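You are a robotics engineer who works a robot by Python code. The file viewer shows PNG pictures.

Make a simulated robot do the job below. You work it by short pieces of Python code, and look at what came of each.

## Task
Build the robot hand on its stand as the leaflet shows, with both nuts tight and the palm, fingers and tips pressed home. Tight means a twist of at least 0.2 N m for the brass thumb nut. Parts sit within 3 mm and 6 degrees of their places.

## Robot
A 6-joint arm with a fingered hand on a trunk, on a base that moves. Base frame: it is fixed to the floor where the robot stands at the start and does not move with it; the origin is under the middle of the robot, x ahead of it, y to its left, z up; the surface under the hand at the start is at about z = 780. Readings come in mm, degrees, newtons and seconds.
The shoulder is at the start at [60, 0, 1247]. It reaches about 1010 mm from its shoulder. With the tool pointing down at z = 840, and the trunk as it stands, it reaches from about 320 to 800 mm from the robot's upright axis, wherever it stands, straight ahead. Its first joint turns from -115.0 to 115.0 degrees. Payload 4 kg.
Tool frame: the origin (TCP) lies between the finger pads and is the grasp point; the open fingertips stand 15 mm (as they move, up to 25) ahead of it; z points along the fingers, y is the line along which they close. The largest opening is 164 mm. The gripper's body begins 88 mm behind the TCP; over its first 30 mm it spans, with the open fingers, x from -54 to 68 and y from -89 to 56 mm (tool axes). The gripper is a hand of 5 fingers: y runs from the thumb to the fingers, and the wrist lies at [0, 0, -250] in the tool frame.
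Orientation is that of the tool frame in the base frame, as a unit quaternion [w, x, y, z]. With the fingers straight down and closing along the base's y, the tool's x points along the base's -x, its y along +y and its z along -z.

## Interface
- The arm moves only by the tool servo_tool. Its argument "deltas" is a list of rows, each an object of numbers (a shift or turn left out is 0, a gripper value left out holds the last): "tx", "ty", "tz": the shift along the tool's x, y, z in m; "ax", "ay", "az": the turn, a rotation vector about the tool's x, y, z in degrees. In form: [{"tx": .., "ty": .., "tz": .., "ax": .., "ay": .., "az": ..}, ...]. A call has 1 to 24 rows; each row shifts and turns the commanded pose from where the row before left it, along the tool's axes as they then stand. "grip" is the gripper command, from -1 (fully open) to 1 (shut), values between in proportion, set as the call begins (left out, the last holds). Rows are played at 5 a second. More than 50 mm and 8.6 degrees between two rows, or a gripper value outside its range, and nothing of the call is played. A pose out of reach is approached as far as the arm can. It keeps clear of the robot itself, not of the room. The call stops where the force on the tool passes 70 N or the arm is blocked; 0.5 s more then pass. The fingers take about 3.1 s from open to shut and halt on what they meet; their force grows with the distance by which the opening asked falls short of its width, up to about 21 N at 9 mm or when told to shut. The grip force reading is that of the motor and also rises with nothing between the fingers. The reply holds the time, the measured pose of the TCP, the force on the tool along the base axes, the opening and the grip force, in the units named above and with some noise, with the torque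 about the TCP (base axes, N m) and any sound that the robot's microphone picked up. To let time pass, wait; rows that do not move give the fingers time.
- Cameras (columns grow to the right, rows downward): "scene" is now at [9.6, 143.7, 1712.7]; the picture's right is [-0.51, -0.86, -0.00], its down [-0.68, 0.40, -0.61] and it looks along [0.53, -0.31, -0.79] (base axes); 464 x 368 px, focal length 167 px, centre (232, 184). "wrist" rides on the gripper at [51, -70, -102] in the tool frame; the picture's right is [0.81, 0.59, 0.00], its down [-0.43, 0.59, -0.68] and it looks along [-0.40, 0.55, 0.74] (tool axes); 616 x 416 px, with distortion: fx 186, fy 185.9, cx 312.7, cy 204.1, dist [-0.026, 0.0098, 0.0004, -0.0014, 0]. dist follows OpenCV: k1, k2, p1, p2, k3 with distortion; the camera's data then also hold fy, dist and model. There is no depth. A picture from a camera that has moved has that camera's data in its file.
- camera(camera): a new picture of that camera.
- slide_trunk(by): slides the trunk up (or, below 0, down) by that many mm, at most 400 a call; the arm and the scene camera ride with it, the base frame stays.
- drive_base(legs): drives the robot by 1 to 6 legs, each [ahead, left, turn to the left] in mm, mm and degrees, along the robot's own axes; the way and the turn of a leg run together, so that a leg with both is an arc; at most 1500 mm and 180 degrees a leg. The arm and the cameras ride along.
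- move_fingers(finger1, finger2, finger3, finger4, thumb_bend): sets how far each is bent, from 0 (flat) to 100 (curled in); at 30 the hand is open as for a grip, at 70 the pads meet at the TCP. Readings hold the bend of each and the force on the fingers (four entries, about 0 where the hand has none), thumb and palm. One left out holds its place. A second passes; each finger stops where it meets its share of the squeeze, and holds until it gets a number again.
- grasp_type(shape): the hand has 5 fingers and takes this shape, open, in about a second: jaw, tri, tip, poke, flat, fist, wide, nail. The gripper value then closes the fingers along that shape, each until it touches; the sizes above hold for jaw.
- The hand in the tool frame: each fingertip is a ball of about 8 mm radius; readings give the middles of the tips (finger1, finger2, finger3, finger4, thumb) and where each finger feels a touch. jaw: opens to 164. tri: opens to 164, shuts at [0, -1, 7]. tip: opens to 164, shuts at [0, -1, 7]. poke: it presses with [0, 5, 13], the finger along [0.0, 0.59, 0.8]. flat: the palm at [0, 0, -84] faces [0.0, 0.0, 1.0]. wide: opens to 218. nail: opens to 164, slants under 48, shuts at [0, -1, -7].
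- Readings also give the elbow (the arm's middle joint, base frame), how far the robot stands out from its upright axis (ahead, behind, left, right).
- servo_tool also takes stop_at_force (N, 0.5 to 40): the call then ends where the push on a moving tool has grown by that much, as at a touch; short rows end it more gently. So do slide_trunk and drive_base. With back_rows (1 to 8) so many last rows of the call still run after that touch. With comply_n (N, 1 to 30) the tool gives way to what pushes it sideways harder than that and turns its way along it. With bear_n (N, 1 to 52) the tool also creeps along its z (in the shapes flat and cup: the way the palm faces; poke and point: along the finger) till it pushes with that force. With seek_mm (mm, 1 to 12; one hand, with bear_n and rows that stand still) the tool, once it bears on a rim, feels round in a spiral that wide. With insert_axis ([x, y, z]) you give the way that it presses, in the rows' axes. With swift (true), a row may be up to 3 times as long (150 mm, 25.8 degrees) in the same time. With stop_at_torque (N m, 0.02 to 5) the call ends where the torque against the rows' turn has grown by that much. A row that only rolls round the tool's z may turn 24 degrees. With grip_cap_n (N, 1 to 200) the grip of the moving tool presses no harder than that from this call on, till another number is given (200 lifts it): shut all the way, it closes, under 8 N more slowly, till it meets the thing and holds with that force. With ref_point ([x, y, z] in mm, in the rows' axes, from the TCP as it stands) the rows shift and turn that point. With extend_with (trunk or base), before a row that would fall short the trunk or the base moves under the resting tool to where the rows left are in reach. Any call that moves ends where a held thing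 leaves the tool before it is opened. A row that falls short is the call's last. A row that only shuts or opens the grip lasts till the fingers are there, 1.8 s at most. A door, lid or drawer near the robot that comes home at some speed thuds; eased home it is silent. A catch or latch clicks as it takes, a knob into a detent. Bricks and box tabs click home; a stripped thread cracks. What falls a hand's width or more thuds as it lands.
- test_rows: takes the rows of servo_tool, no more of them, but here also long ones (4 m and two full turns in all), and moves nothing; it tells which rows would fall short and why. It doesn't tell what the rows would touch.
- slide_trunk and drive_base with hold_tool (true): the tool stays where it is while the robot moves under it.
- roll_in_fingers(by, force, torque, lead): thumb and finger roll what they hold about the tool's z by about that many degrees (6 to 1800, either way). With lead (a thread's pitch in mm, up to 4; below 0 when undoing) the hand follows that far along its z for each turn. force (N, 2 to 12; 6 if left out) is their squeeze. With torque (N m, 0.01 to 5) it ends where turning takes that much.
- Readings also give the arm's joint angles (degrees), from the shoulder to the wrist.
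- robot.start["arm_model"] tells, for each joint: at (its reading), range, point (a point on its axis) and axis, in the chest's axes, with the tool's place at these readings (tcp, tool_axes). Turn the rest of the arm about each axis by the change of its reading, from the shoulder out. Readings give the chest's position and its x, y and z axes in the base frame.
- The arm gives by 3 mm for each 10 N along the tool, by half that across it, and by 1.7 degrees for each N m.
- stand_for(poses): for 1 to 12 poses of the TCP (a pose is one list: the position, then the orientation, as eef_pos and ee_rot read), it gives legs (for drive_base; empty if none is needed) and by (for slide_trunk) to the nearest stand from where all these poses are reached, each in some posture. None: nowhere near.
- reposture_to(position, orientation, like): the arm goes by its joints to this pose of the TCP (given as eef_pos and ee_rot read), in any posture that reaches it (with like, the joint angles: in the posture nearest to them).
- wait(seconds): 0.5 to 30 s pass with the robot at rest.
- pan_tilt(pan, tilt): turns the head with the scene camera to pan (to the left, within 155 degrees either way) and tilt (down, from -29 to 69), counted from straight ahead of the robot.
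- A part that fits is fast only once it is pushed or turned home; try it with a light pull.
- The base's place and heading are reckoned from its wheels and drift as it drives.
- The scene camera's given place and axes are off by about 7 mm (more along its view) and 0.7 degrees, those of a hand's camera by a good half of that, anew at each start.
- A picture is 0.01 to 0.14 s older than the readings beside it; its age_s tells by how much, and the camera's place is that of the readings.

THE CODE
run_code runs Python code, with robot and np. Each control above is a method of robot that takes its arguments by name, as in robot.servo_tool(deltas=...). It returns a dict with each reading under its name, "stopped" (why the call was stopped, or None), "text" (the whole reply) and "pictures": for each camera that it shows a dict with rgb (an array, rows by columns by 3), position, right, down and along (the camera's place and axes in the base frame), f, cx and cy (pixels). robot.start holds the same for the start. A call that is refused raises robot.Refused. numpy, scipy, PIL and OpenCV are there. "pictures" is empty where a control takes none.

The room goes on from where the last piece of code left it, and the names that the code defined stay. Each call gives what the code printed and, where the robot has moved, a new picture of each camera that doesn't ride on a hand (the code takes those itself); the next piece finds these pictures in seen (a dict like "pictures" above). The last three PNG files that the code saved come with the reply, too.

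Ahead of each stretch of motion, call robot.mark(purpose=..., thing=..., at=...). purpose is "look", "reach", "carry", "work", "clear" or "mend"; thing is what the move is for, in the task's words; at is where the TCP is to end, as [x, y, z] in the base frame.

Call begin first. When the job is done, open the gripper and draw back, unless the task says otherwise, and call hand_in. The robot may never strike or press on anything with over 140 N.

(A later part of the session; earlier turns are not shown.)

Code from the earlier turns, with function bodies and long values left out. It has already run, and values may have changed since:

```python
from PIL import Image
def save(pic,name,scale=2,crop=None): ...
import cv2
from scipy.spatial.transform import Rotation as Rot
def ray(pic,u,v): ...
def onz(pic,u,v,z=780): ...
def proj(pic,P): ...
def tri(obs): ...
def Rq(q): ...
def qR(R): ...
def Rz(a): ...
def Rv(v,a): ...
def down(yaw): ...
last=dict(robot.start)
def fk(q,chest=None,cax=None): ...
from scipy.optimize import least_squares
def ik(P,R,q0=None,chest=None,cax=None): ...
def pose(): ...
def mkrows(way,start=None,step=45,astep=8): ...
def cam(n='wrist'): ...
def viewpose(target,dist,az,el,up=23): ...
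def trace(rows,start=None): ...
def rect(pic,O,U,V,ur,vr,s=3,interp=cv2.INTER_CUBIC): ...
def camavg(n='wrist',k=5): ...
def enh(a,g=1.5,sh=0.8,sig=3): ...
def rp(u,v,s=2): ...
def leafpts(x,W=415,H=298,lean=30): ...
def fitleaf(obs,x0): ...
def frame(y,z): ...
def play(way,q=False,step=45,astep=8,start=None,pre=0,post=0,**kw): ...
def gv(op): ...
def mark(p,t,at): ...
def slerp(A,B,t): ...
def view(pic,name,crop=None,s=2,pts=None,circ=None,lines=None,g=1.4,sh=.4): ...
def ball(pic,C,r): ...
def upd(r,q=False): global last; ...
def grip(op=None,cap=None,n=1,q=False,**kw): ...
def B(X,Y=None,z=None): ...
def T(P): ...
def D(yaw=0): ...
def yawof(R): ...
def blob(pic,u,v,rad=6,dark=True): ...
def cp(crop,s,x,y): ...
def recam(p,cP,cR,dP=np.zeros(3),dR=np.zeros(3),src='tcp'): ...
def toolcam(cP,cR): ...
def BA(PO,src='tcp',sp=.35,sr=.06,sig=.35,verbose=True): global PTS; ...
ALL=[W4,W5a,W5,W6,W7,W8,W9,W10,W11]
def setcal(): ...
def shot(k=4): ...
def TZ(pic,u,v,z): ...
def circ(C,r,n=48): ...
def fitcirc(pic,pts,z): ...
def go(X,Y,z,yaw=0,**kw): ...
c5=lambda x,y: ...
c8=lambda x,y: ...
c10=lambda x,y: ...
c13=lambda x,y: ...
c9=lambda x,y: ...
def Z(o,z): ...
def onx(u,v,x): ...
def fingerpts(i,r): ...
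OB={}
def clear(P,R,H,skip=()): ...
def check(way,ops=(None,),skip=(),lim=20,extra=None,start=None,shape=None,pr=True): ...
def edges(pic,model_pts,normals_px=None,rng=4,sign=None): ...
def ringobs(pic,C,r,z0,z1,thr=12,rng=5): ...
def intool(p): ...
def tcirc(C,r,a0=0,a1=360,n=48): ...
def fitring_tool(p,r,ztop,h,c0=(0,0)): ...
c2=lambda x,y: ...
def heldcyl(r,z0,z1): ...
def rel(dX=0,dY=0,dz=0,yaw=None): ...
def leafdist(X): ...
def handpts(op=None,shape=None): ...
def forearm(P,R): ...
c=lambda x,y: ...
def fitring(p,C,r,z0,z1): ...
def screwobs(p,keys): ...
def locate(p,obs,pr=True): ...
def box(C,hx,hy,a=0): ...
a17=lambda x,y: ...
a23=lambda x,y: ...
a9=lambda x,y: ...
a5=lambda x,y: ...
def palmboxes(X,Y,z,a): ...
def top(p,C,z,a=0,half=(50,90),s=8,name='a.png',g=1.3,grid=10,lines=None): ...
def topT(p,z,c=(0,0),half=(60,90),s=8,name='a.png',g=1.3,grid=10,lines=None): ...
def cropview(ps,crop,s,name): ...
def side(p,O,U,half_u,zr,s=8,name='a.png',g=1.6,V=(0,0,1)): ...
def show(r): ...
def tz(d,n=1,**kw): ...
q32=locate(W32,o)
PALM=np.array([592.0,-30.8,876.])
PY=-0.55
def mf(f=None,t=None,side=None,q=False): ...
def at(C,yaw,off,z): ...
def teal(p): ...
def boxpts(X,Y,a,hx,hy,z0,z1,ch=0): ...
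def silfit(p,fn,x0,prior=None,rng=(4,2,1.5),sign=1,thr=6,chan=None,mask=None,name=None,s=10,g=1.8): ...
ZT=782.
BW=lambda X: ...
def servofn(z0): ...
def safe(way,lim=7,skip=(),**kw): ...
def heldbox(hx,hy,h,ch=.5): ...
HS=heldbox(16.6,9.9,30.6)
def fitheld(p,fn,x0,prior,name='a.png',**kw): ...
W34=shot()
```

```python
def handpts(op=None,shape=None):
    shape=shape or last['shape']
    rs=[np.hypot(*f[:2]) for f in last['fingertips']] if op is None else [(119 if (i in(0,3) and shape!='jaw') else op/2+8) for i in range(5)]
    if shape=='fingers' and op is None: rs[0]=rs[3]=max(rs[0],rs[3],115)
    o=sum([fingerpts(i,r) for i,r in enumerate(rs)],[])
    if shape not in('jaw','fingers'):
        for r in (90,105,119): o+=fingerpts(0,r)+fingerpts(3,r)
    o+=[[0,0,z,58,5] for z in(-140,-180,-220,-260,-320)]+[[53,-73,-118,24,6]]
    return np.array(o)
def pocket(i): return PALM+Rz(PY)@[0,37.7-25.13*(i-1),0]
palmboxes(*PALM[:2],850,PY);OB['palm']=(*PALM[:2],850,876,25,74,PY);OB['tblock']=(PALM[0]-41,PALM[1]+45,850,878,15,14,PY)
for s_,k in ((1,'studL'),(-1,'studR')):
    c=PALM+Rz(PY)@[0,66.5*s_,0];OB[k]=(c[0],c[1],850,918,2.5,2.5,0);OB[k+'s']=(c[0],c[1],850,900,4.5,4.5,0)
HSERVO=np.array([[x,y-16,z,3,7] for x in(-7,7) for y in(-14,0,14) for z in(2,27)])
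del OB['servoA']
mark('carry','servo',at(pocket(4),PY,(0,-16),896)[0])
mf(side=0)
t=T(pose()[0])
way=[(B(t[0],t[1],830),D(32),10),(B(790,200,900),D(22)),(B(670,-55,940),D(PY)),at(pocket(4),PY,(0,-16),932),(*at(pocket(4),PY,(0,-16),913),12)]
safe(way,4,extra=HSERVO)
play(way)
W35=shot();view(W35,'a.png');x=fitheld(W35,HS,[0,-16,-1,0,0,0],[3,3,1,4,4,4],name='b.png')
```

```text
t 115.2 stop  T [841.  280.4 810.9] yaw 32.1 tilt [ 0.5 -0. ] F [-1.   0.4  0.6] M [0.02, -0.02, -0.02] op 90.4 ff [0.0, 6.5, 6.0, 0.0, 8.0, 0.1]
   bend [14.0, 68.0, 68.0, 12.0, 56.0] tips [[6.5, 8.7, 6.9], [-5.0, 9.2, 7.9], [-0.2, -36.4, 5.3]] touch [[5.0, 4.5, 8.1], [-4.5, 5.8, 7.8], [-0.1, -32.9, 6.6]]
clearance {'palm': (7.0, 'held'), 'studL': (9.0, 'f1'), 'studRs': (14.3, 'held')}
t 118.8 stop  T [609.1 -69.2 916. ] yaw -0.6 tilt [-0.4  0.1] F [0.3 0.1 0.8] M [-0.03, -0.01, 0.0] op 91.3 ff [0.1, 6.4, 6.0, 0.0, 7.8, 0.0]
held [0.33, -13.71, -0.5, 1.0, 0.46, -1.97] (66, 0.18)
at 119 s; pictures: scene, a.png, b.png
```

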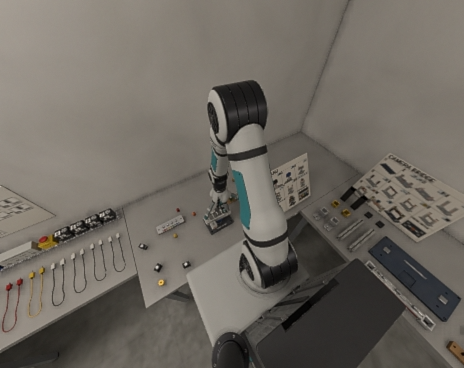

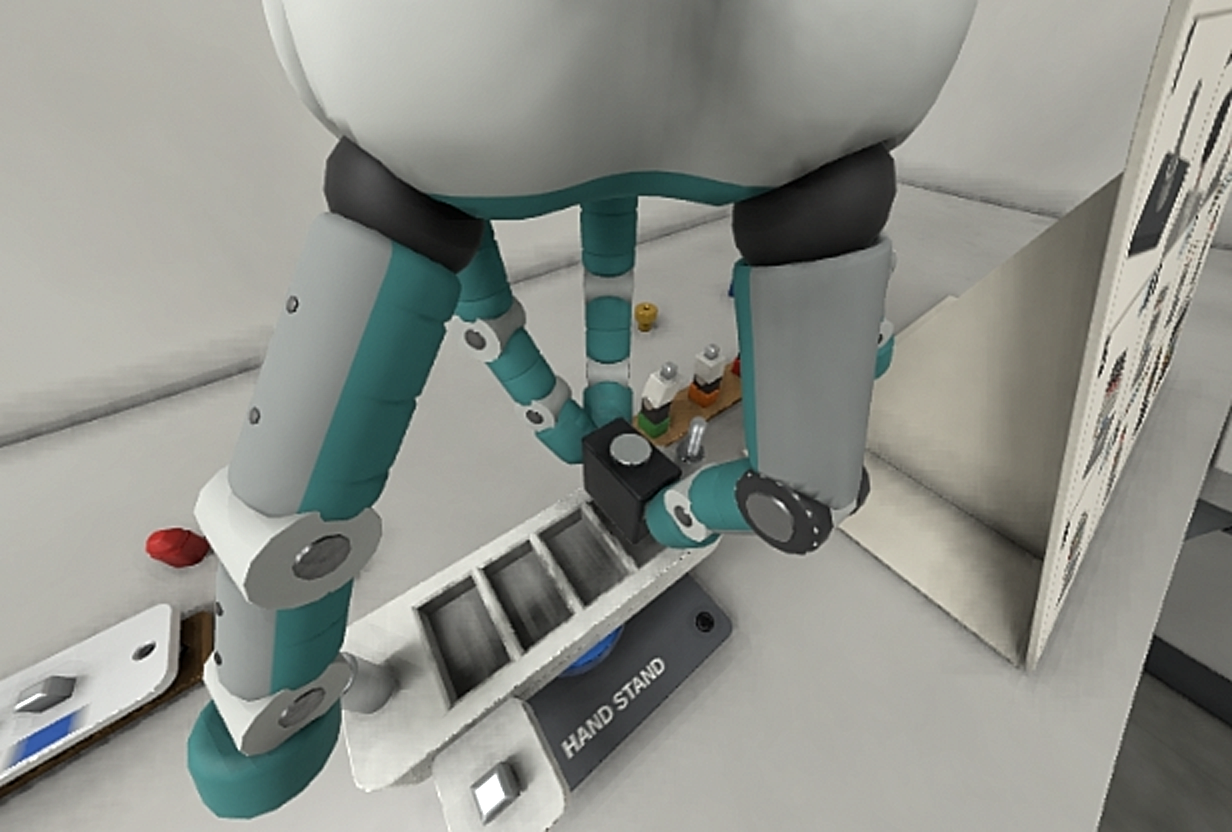

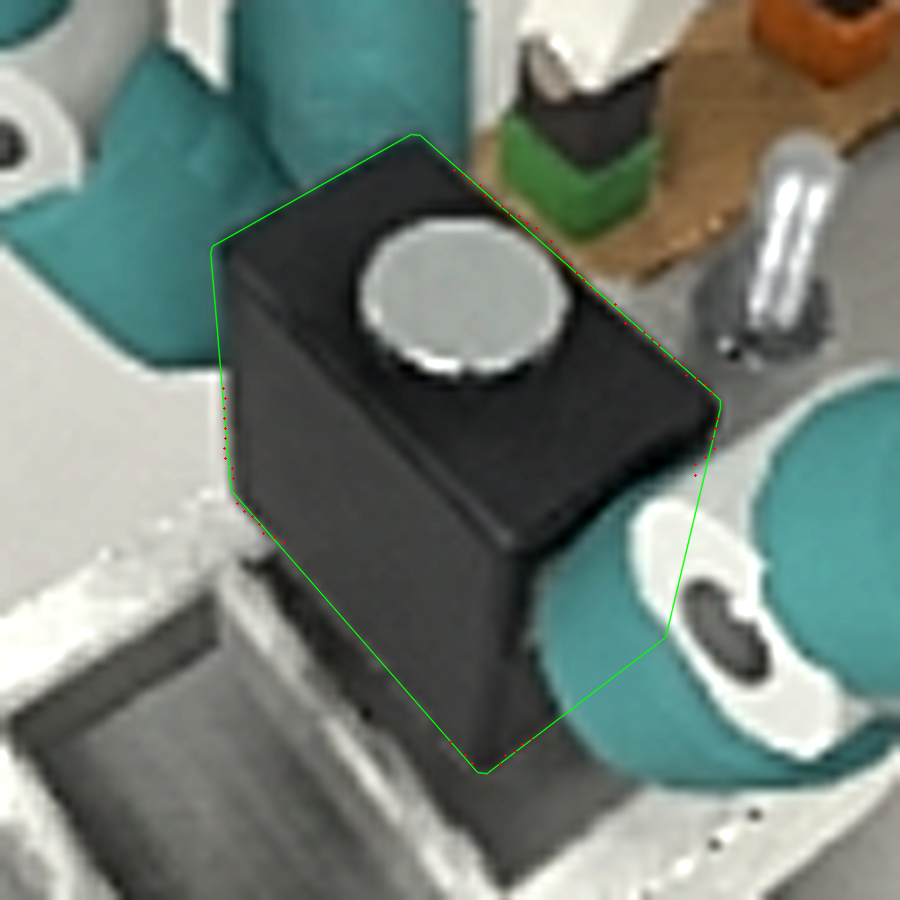

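```python
def linefit(p,segs,x0,prior,rng=(4,2,1.5),thr=10,mask=None,name=None,crop=None,s=5,chan=None,fn=None):
    """segs: (A,B,inward(dark side)) in local coordinates; pose x=(X,Y,z,yaw) in table axes"""
    a=p['rgb'].astype(np.float32);G=cv2.GaussianBlur(a.mean(2) if chan is None else chan(a),(0,0),.5);M=teal(p)
    if mask is not None: M=M|mask
    L=[];Tn=[];Dk=[]
    for A_,B_,d in segs:
        A_,B_=np.array(A_,float),np.array(B_,float);n=max(2,int(np.linalg.norm(B_-A_)/1.2))
        for f in np.linspace(.1,.9,n): L.append(A_*(1-f)+B_*f);Tn.append((B_-A_)/np.linalg.norm(B_-A_));Dk.append(d)
    L,Tn,Dk=np.array(L),np.array(Tn),np.array(Dk,float)
    W=fn or (lambda x,L:BW(L@Rz(x[3]).T+x[:3]));x=np.array(x0,float)
    for r in rng:
        m=proj(p,W(x,L));t=proj(p,W(x,L+Tn*.3))-m;t/=np.linalg.norm(t,axis=1)[:,None];n=np.stack([t[:,1],-t[:,0]],1);n*=-np.sign(((proj(p,W(x,L+Dk*.3))-m)*n).sum(1))[:,None]
        ss=np.arange(-r,r+.01,.125);q=(m[:,None]+n[:,None]*ss[None,:,None]).astype(np.float32);d=np.gradient(cv2.remap(G,q[...,0],q[...,1],cv2.INTER_CUBIC),axis=1)*8;k=d.argmax(1);e=q[np.arange(len(k)),k]
        ok=(d.max(1)>thr)&(k>0)&(k<len(ss)-1)&(e[:,0]>1)&(e[:,0]<614)&(e[:,1]>1)&(e[:,1]<414);ei=np.clip(np.round(e).astype(int),0,[615,415]);ok&=~M[ei[:,1],ei[:,0]]
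        f=lambda x:np.r_[((proj(p,W(x,L[ok]))-e[ok])*n[ok]).sum(1),(x-x0)/np.array(prior)*1.0]
        S=least_squares(f,x,loss='cauchy',f_scale=.4);x=S.x
    if name:
        crop=crop or (300,380,800,832);im=view(p,None,crop,s,lines=[W(x,np.array([A_,B_],float)) for A_,B_,d in segs])
        for u in e[ok]: cv2.circle(im,(int((615.5-u[0]-crop[0]//2)*s-.5),int((415.5-u[1]-crop[1]//2)*s-.5)),1,(255,0,0),-1)
        Image.fromarray(im).save(name)
    return x,(int(ok.sum()),round(float(np.median(np.abs(S.fun[:ok.sum()]))),2))
def palmsegs(free=(1,2,3,4)):
    s=[]
    for i in free:
        c=37.7-25.13*(i-1)
        s+=[((17.9,c-10.5,-.9),(17.9,c+10.5,-.9),(-1,0,0)),((-17.9,c-10.5,0),(-17.9,c+10.5,0),(1,0,0)),((-17.5,c+10.8,0),(17.5,c+10.8,0),(0,-1,0)),((-17.5,c-10.7,-.5),(17.5,c-10.7,-.5),(0,1,0))]
    return s
x,e=linefit(q32,palmsegs(),[*PALM,PY],[2,2,1,1]);print('W32',np.round(x,2).tolist(),e)
x,e=linefit(W35,palmsegs((1,2,3)),[*PALM,PY],[2,2,1.5,1],name='a.png');print('W35',np.round(x,2).tolist(),e)
o=screwobs(W35,('sFR',));o['nut2']=rp(647,308);o['LBL']=rp(1032,668);o['holeR']=blob(W35,*rp(145,650),8);q=locate(W35,o)
x,e=linefit(q,palmsegs((1,2,3)),[*PALM,PY],[2,2,1.5,1]);print('W35 located',np.round(x,2).tolist(),e)
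```

```text
W32 [591.92, -30.81, 876.43, -0.56] (318, 0.25)
W35 [591.18, -31.02, 876.36, -0.71] (268, 0.27)
fit T [609.97, -68.78, 915.66] shift [ 0.9  0.4 -0.3] rot [-0.08, -0.0, 0.06] res [ 0.  -0.   0.2  0.1 -0.  -0.  -0.1 -0. ]
W35 located [591.96, -30.71, 876.06, -0.64] (268, 0.27)
at 119 s; pictures: a.png
```

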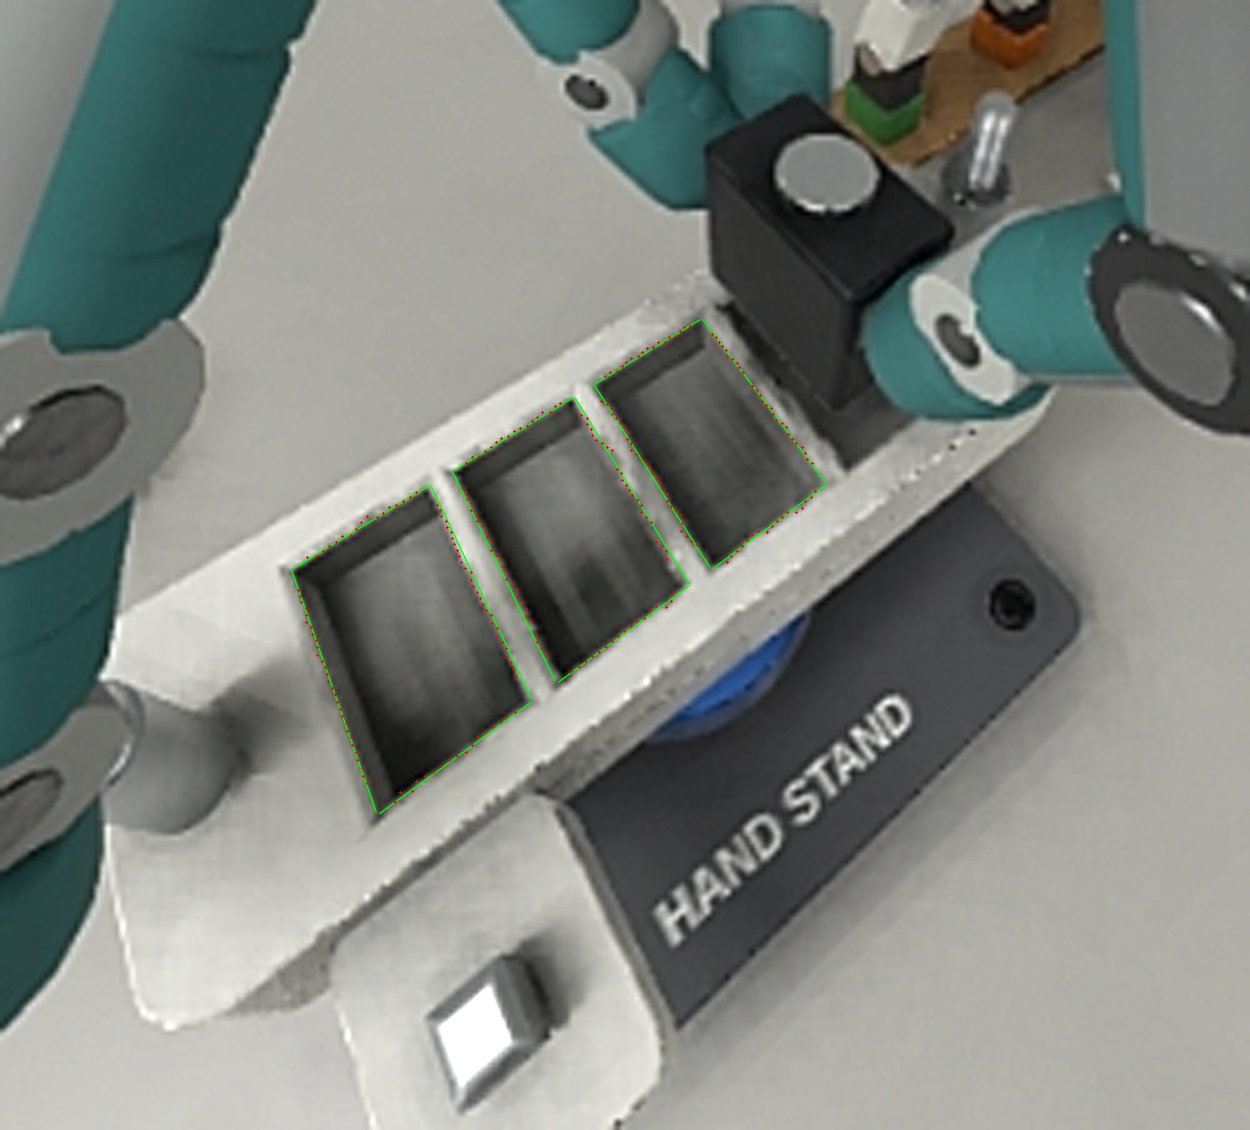

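```python
def aim(target,h,R):
    """TCP pose with orientation R that puts tool point h at target (table axes)"""
    return B(target)-R@np.array(h,float),R
px,e=linefit(W35,palmsegs((1,2,3)),[*PALM,PY],[2,2,1.5,1])
tg=px[:3]+Rz(px[3])@[0,-37.7,0];h=(.5,-14.1,30.1);Rg=D(px[3]-1.6)
print(T(aim(tg,h,Rg)[0])-T(pose()[0]))
play([(*aim(tg+[0,0,3],h,Rg),4),(*aim(tg+[0,0,-12],h,Rg),2.5)],stop_at_force=3)
W36=shot();view(W36,'a.png',(480,380,780,640),7,g=1.8)
```

```text
[-4.3 -0.6 -9.5]
t 120.9 stop stopped in row 8: the force on the tool changed by as much as was aske T [605.  -70.3 898. ] yaw -2.1 tilt [ 0.1 -0.3] F [ 0.4  0.8 -0.1] M [-0.01, 0.04, -0.06] op 91.3 ff [0.0, 6.7, 6.1, 0.0, 8.2, 0.0]
at 121 s; pictures: scene, a.png
```

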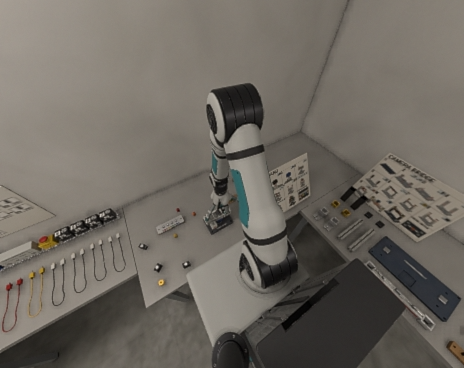

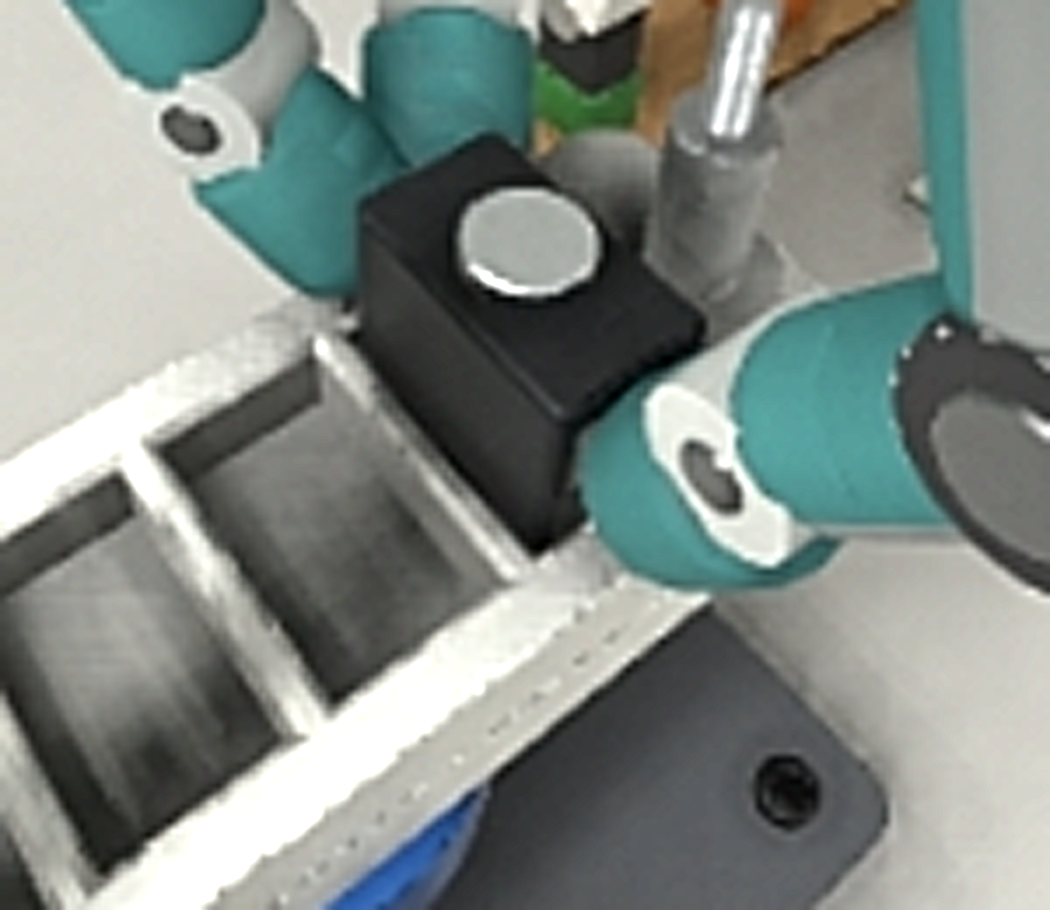

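```python
def leave_and_hover(C,yaw,name,via=(),zc=942,zh=842):
    t=T(pose()[0]);R=pose()[1];w=at(C,yaw,(0,-14.5),zh);y0=yawof(R);tw=T(w[0])
    way=[(B(t[0],t[1],t[2]+20),R,10),(B(t[0],t[1]+5,zc),R,25),(B(t[0]*.6+tw[0]*.4,max(130,t[1]*.6+tw[1]*.4),zc),D(y0+(yaw-y0)*.4)),(w[0]+[0,0,25],w[1]),(*w,15)]
    safe(way,3);mark('reach',name,w[0]-[0,0,30]);play(way)
mark('clear','servo',B(605,-70,942))
mf(66.5,53)
W37=shot()
OB['s4']=(*pocket(4)[:2],866,897,15,9,PY)
leave_and_hover((660,387),45,'servo')
W38=shot();view(W38,'a.png');cropview([W36,W37],(560,400,700,560),8,'b.png')
```

```text
t 122.7 stop  T [604.8 -71.4 897.1] yaw -1.9 tilt [ 0.1 -0.3] F [-0.2  0.2  0.3] M [-0.0, 0.01, 0.02] op 98.2 ff [0.1, 0.0, 0.1, 0.0, 0.0, 0.0]
   bend [2.0, 66.0, 66.0, 0.0, 53.0] tips [[9.8, 12.8, 7.0], [-9.9, 13.1, 6.6], [0.1, -43.4, 6.8]] touch []
clearance {'s4': (2.8, 'f2'), 'studL': (8.2, 'f1'), 'palm': (10.6, 'f2'), 'studLs': (12.2, 'f1'), 'servoB': (12.7, 'f2')}
Traceback (most recent call last):
  File "code79", line 10, in <module>
    leave_and_hover((660,387),45,'servo')
    ~~~~~~~~~~~~~~~^^^^^^^^^^^^^^^^^^^^^^
  File "code79", line 5, in leave_and_hover
    safe(way,3);mark('reach',name,w[0]-[0,0,30]);play(way)
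    ~~~~^^^^^^^
  File "code72", line 7, in safe
    if c<lim: raise RuntimeError('clearance %.1f'%c)
              ^^^^^^^^^^^^^^^^^^^^^^^^^^^^^^^^^^^^^^
RuntimeError: clearance 2.8
at 123 s; pictures: scene
```

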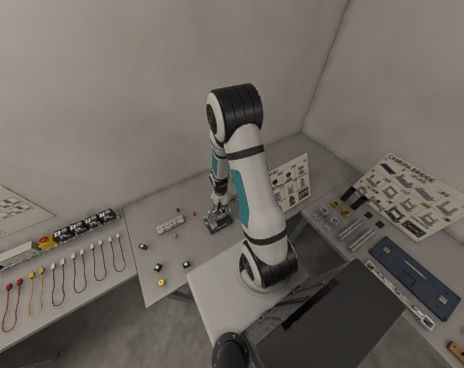

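```python
def leave_and_hover(C,yaw,name,zc=942,zh=842):
    t=T(pose()[0]);R=pose()[1];w=at(C,yaw,(0,-14.5),zh);y0=yawof(R);tw=T(w[0])
    way=[(B(t[0],t[1],t[2]+20),R,10),(B(t[0],t[1]+5,zc),R,25),(B(t[0]*.6+tw[0]*.4,max(130,t[1]*.6+tw[1]*.4),zc),D(y0+(yaw-y0)*.4)),(w[0]+[0,0,25],w[1]),(*w,15)]
    safe(way,4,skip=('s1','s2','s3','s4'));mark('reach',name,w[0]-[0,0,30]);play(way)
leave_and_hover((660,387),45,'servo')
W38=shot();view(W38,'a.png');cropview([W36,W37],(560,400,700,560),8,'b.png')
```

```text
clearance {'studL': (8.2, 'f1'), 'palm': (10.6, 'f2'), 'studLs': (12.2, 'f1'), 'servoB': (12.7, 'f2')}
t 126.8 stop  T [672.  399.3 845.1] yaw 44.8 tilt [0.2 0.2] F [-0.1  0.3 -0.1] M [0.01, 0.0, -0.01] op 98.2 ff [0.0, 0.1, 0.0, 0.1, 0.1, 0.0]
at 127 s; pictures: scene, a.png, b.png
```

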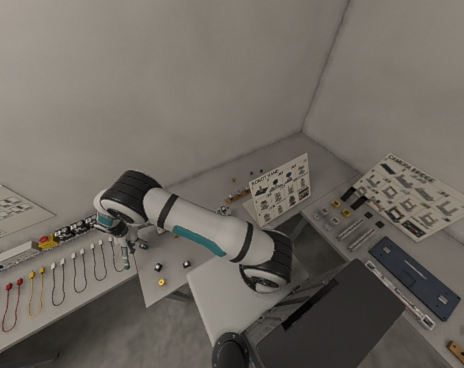

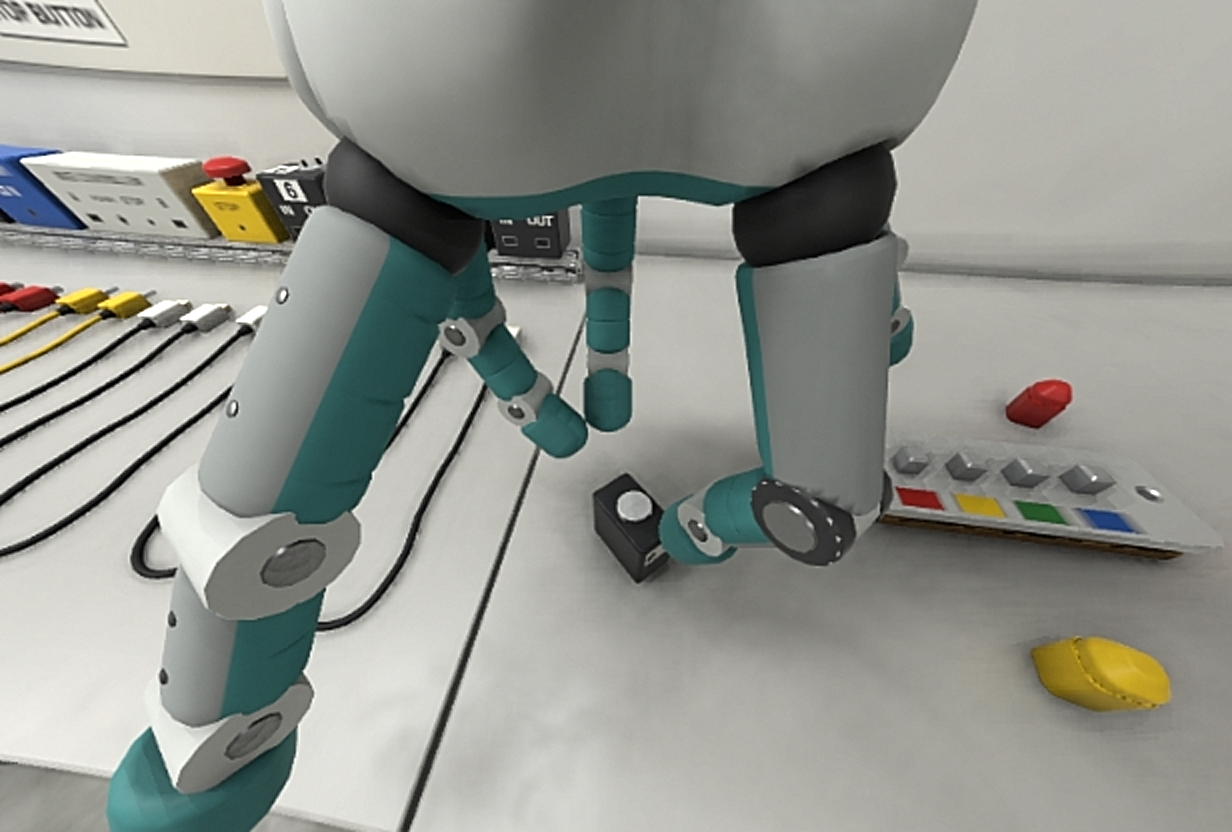

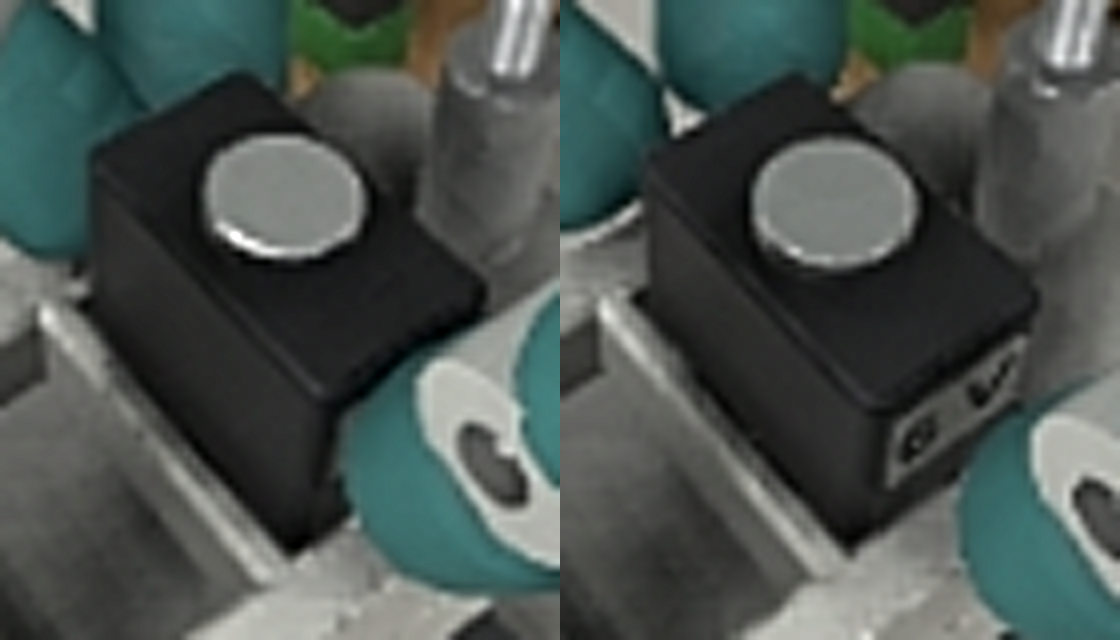

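```python
def pickservo(p,x0,key):
    x,e=silfit(p,servofn(ZT),x0,rng=(7,4,2,1.5),name='a.png');print('servo',np.round(x,2).tolist(),e)
    assert e[0]>80 and e[1]<.4
    del OB[key];w=at(x,x[2],(0,-15),811.5);way=[(w[0]+[0,0,18],w[1],12),(*w,6)]
    safe(way,6)
    play(way,stop_at_force=3)
    assert not last['stopped']
    grip(cap=10)
    p=shot();return fitheld(p,HS,[0,-15,-1,0,0,0],[5,5,2,8,4,4],name='b.png',rng=(5,3,2,1.5))
print(TZ(W38,633,506,815.5))
c=TZ(W38,633,506,815.5)-Rz(45)@[3,0,0]
pickservo(W38,[c[0],c[1],45],'servoB')
```

```text
[659.4 386.6 815.5]
servo [659.25, 386.14, 45.45] (109, 0.23)
clearance {'plate': (2.3, 'f4')}
Traceback (most recent call last):
  File "code81", line 13, in <module>
    pickservo(W38,[c[0],c[1],45],'servoB')
    ~~~~~~~~~^^^^^^^^^^^^^^^^^^^^^^^^^^^^^
  File "code81", line 6, in pickservo
    safe(way,6)
    ~~~~^^^^^^^
  File "code72", line 7, in safe
    if c<lim: raise RuntimeError('clearance %.1f'%c)
              ^^^^^^^^^^^^^^^^^^^^^^^^^^^^^^^^^^^^^^
RuntimeError: clearance 2.3
at 127 s; pictures: a.png
```

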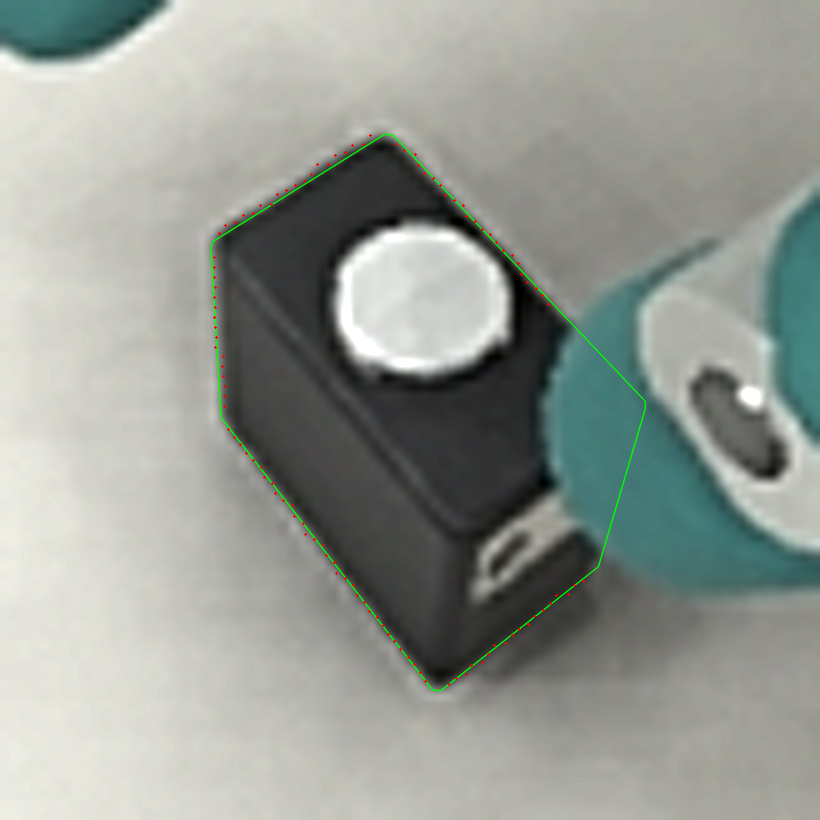

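```python
OB['plate']=(708,220,780,804,25,78,0);OB['pegs']=(710,220,780,814,8,44,0);OB['servoB']=0
pickservo(W38,[659.25,386.1,45.4],'servoB')
```

```text
servo [659.27, 386.17, 45.09] (109, 0.2)
clearance {'plate': (10.3, 'f4')}
t 128.7 stop  T [670.7 395.6 812.5] yaw 45.3 tilt [0.2 0.1] F [ 0.8  0.7 -0.4] M [0.0, -0.01, -0.03] op 98.2 ff [0.0, 0.0, 0.0, 0.1, 0.1, 0.0]
t 129.3 stop  T [670.7 395.7 812.6] yaw 45.3 tilt [0.2 0.1] F [-0.5  0.2  0.1] M [0.02, 0.01, 0.01] op 31.9 ff [0.0, 1.6, 0.0, 0.1, 1.4, 0.0]
   tips [[7.4, 9.2, 8.8], [-7.0, 9.3, 7.6], [0.1, -39.3, 7.3]] touch [None, [2.0, 6.0, 8.4], None, None, [-0.1, -32.2, 6.9]]
held [-0.88, -14.14, 0.87, 1.87, 0.37, 0.87] (97, 0.13)
at 129 s; pictures: scene, a.png, b.png
```

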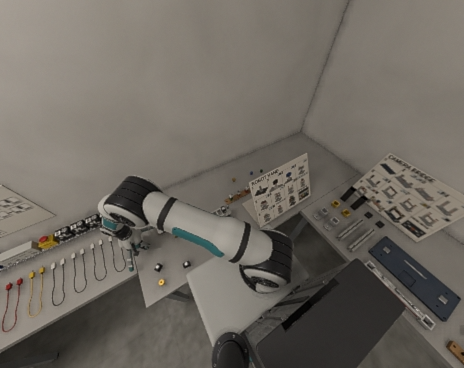

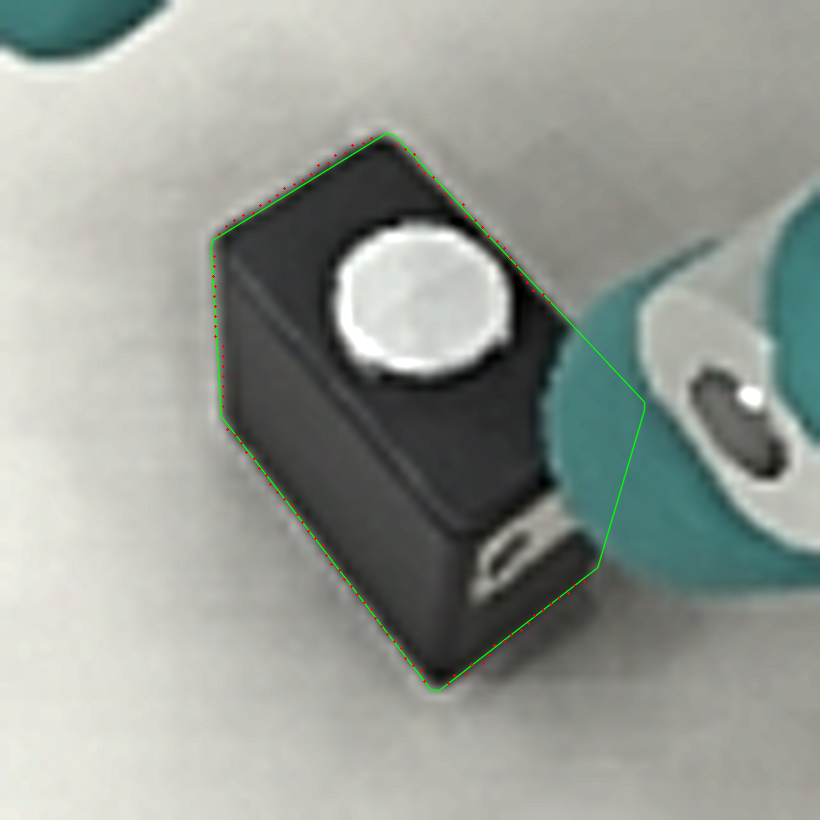

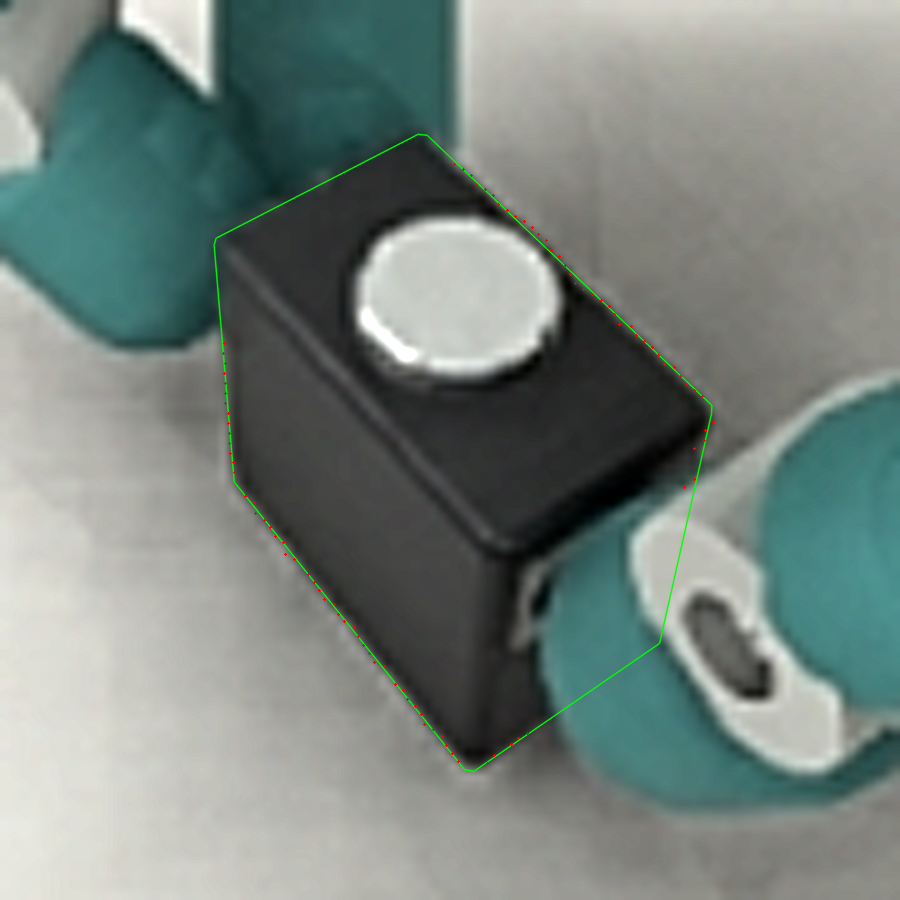

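```python
grip(cap=10,n=4)
p=shot();fitheld(p,HS,[0,-15,0,0,0,0],[5,5,2,8,4,4],name='b.png',rng=(5,3,2,1.5))
```

```text
t 130.6 stop  T [670.6 395.6 812.4] yaw 45.3 tilt [0.2 0.1] F [ 0.5 -0.2 -0.4] M [-0.0, -0.01, -0.03] op 30.6 ff [0.1, 8.1, 7.4, 0.0, 9.7, 0.1]
   tips [[6.3, 8.0, 6.4], [-6.0, 7.5, 7.0], [-0.8, -36.8, 5.9]] touch [None, [4.1, 3.9, 6.9], [-4.1, 3.5, 7.0], None, [0.4, -32.3, 6.2]]
held [-0.98, -14.15, 0.75, 1.33, -0.57, 1.03] (94, 0.13)
at 131 s; pictures: scene, b.png
```

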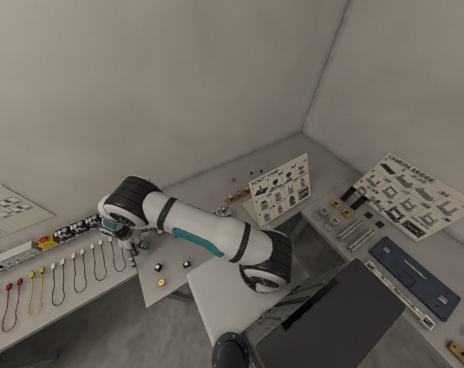

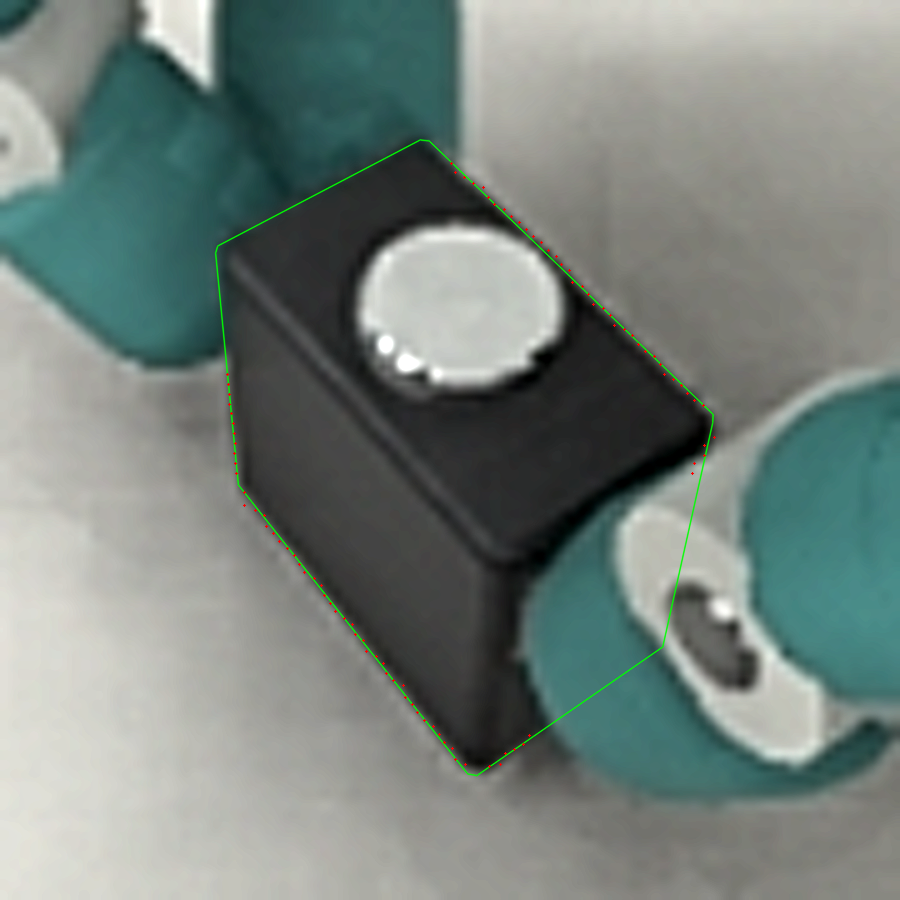

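```python
def carryservo(i,free):
    mark('carry','servo',at(pocket(i),PY,(0,-14),897)[0])
    mf(side=0);p=shot();h0=fitheld(p,HS,[0,-14,0,0,0,0],[5,5,1.5,8,4,4],name=None,rng=(4,2,1.5))
    t=T(pose()[0]);y0=yawof(pose()[1]);w=at(pocket(i),PY,(h0[0],h0[1]),915);tw=T(w[0])
    way=[(B(t[0],t[1],830),D(y0),10),(B(t[0]*.7+tw[0]*.3,t[1]*.7+tw[1]*.3,915),D(y0*.6)),(B(tw[0]+8,tw[1]+65,958),D(y0*.05)),(w[0]+[0,0,38],w[1]),(*w,14)]
    safe(way,4,extra=HSERVO,skip=('s1','s2','s3','s4'));play(way)
    p=shot();h1=fitheld(p,HS,h0,[1.5,1.5,.7,2,2,2],name='b.png',rng=(2,1.5))
    px,e=linefit(p,palmsegs(free),[*PALM,PY],[2,2,1.5,1],name='a.png');print('palm',np.round(px,2).tolist(),e)
    return h0,h1,px
h0,h1,px=carryservo(3,(1,2))
```

```text
t 131.6 stop  T [670.6 395.6 812.7] yaw 45.3 tilt [0.2 0.1] F [-0.7 -1.   0.2] M [-0.01, 0.0, 0.0] op 88.8 ff [0.0, 5.7, 5.8, 0.1, 8.1, 0.1]
   bend [15.0, 68.0, 68.0, 13.0, 56.0] tips [[5.7, 8.6, 7.4], [-6.5, 8.8, 8.2], [-0.3, -36.2, 6.1]] touch [[4.6, 4.3, 8.3], [-5.1, 5.3, 8.4], [0.2, -31.3, 5.8]]
held [-0.85, -12.98, 0.64, 3.17, 0.1, 1.12] (91, 0.13)
clearance {'studL': (5.8, 'held'), 'palm': (9.0, 'held')}
t 135.3 stop  T [603.9 -41.7 913.3] yaw -0.8 tilt [-0.4 -0. ] F [-0.4  0.8 -0.4] M [-0.01, 0.02, -0.05] op 90.2 ff [0.0, 4.3, 5.5, 0.0, 6.2, 0.0]
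held [-2.47, -13.89, 0.5, 3.63, 9.35, -0.18] (58, 0.22)
palm [593.15, -31.22, 875.64, -0.24] (181, 0.28)
at 135 s; pictures: scene, b.png, a.png
```

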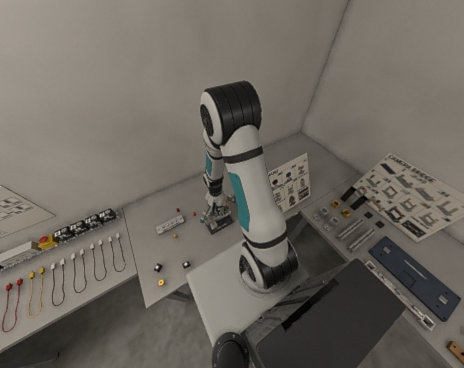

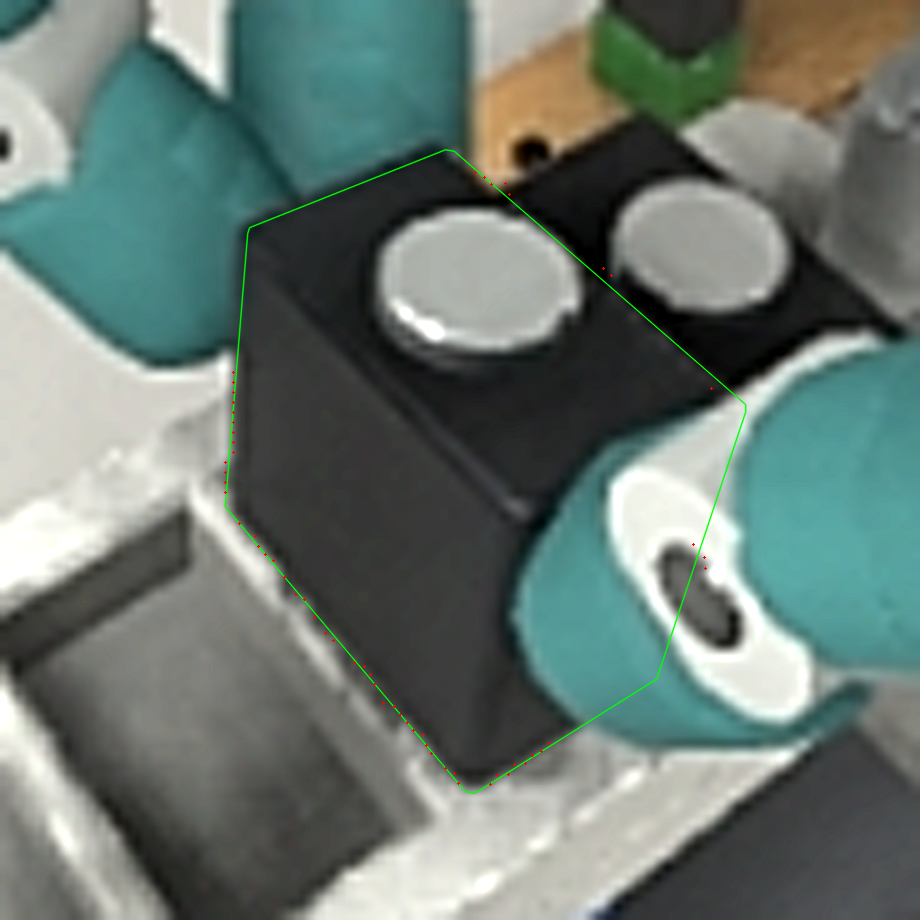

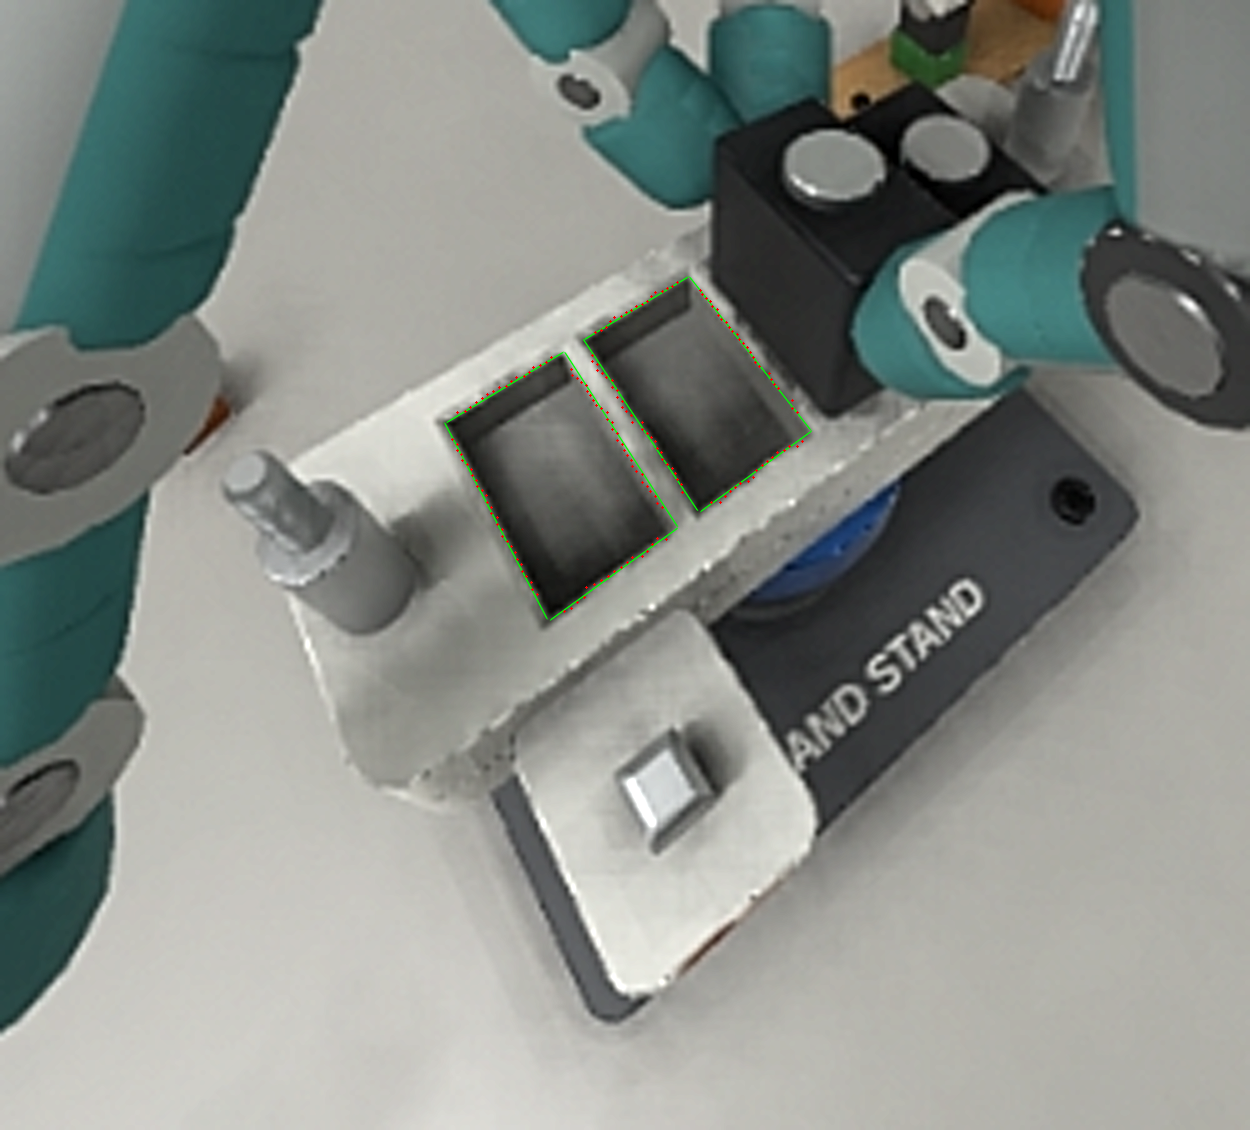

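```python
p=ALL[-1];print(last['fingertips'],last.get('touch'))
q=intool(p)
def servosegs():
    a,b,h=9.9,16.6,30.6
    return [((a,b,0),(a,b,h),(-1,-1,0)),((a,-b,h),(a,b,h),(0,0,-1)),((-a,-b,h),(a,-b,h),(0,0,-1)),((-a,b,0),(a,b,0),(0,-1,0)),((-a,b,0),(-a,b-5,0),(1,0,0))]
# horn centre from the first, upright fit as an extra point
def horn(p,uv):
    g=p['rgb'].astype(float).mean(2);yy,xx=np.mgrid[0:416,0:616];m=(np.hypot((xx-uv[0])/1.15,yy-uv[1])<11)&(g>75);n,l=cv2.connectedComponents(m.astype(np.uint8),connectivity=4);m=l==l[int(uv[1]),int(uv[0])];return np.array([xx[m].mean(),yy[m].mean()])
p0=ALL[-2];u0=horn(p0,proj(intool(p0),[h0[0],h0[1]+3,h0[2]-3])[0]);R_=Rot.from_rotvec(h0[3:],degrees=True).as_matrix()
o,d=ray(intool(p0),*u0);n=R_[:,2];s_=((h0[:3]-2.5*n-o)@n)/(d@n);HL=R_.T@(o+s_*d-h0[:3]);print('horn local',HL)
u1=horn(p,proj(q,h1[:3]+Rot.from_rotvec(h1[3:],degrees=True).apply(HL))[0]);print(u1,proj(q,h1[:3]+Rot.from_rotvec(h1[3:],degrees=True).apply(HL))[0])
h2=fitheld(p,HS,h1,[3,3,1,8,8,4],name='b.png',rng=(2,1.5));print(proj(q,h2[:3]+Rot.from_rotvec(h2[3:],degrees=True).apply(HL))[0])
def insertpose(h,px,i,dz,frac=1.):
    Rh=Rot.from_rotvec(np.array(h[3:])*frac,degrees=True).as_matrix();Rg=D(px[3])@Rh.T
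    b=h[:3]+Rot.from_rotvec(h[3:],degrees=True).apply([0,0,30.6]);tg=px[:3]+Rz(px[3])@[0,37.7-25.13*(i-1),dz]
    return aim(tg,b,Rg)
way=[insertpose(h2,px,3,4),insertpose(h2,px,3,-9.5)];print([T(w[0]) for w in way]);check(way,lim=15)
```

```text
[[104.4, -35.0, -5.2], [7.0, 8.5, 7.3], [-5.8, 9.0, 8.4], [-105.9, -33.6, -4.7], [0.1, -34.0, 4.9]] [None, [3.7, 4.8, 7.6], [-4.0, 5.0, 8.8], None, [-0.5, -31.5, 4.9]]
horn local [-0.3  0.3 -2.5]
[298.7 192.5] [297.1 191.8]
held [-3.03, -13.4, -0.01, 5.75, 11.42, 0.92] (67, 0.31)
[296.9 193.1]
[array([606.4, -40.5, 910.9]), array([606.4, -40.5, 897.4])]
clearance {'palm': (3.2, 'th'), 's4': (6.1, 'f3'), 'studL': (8.5, 'f1')}
at 135 s; pictures: b.png
```

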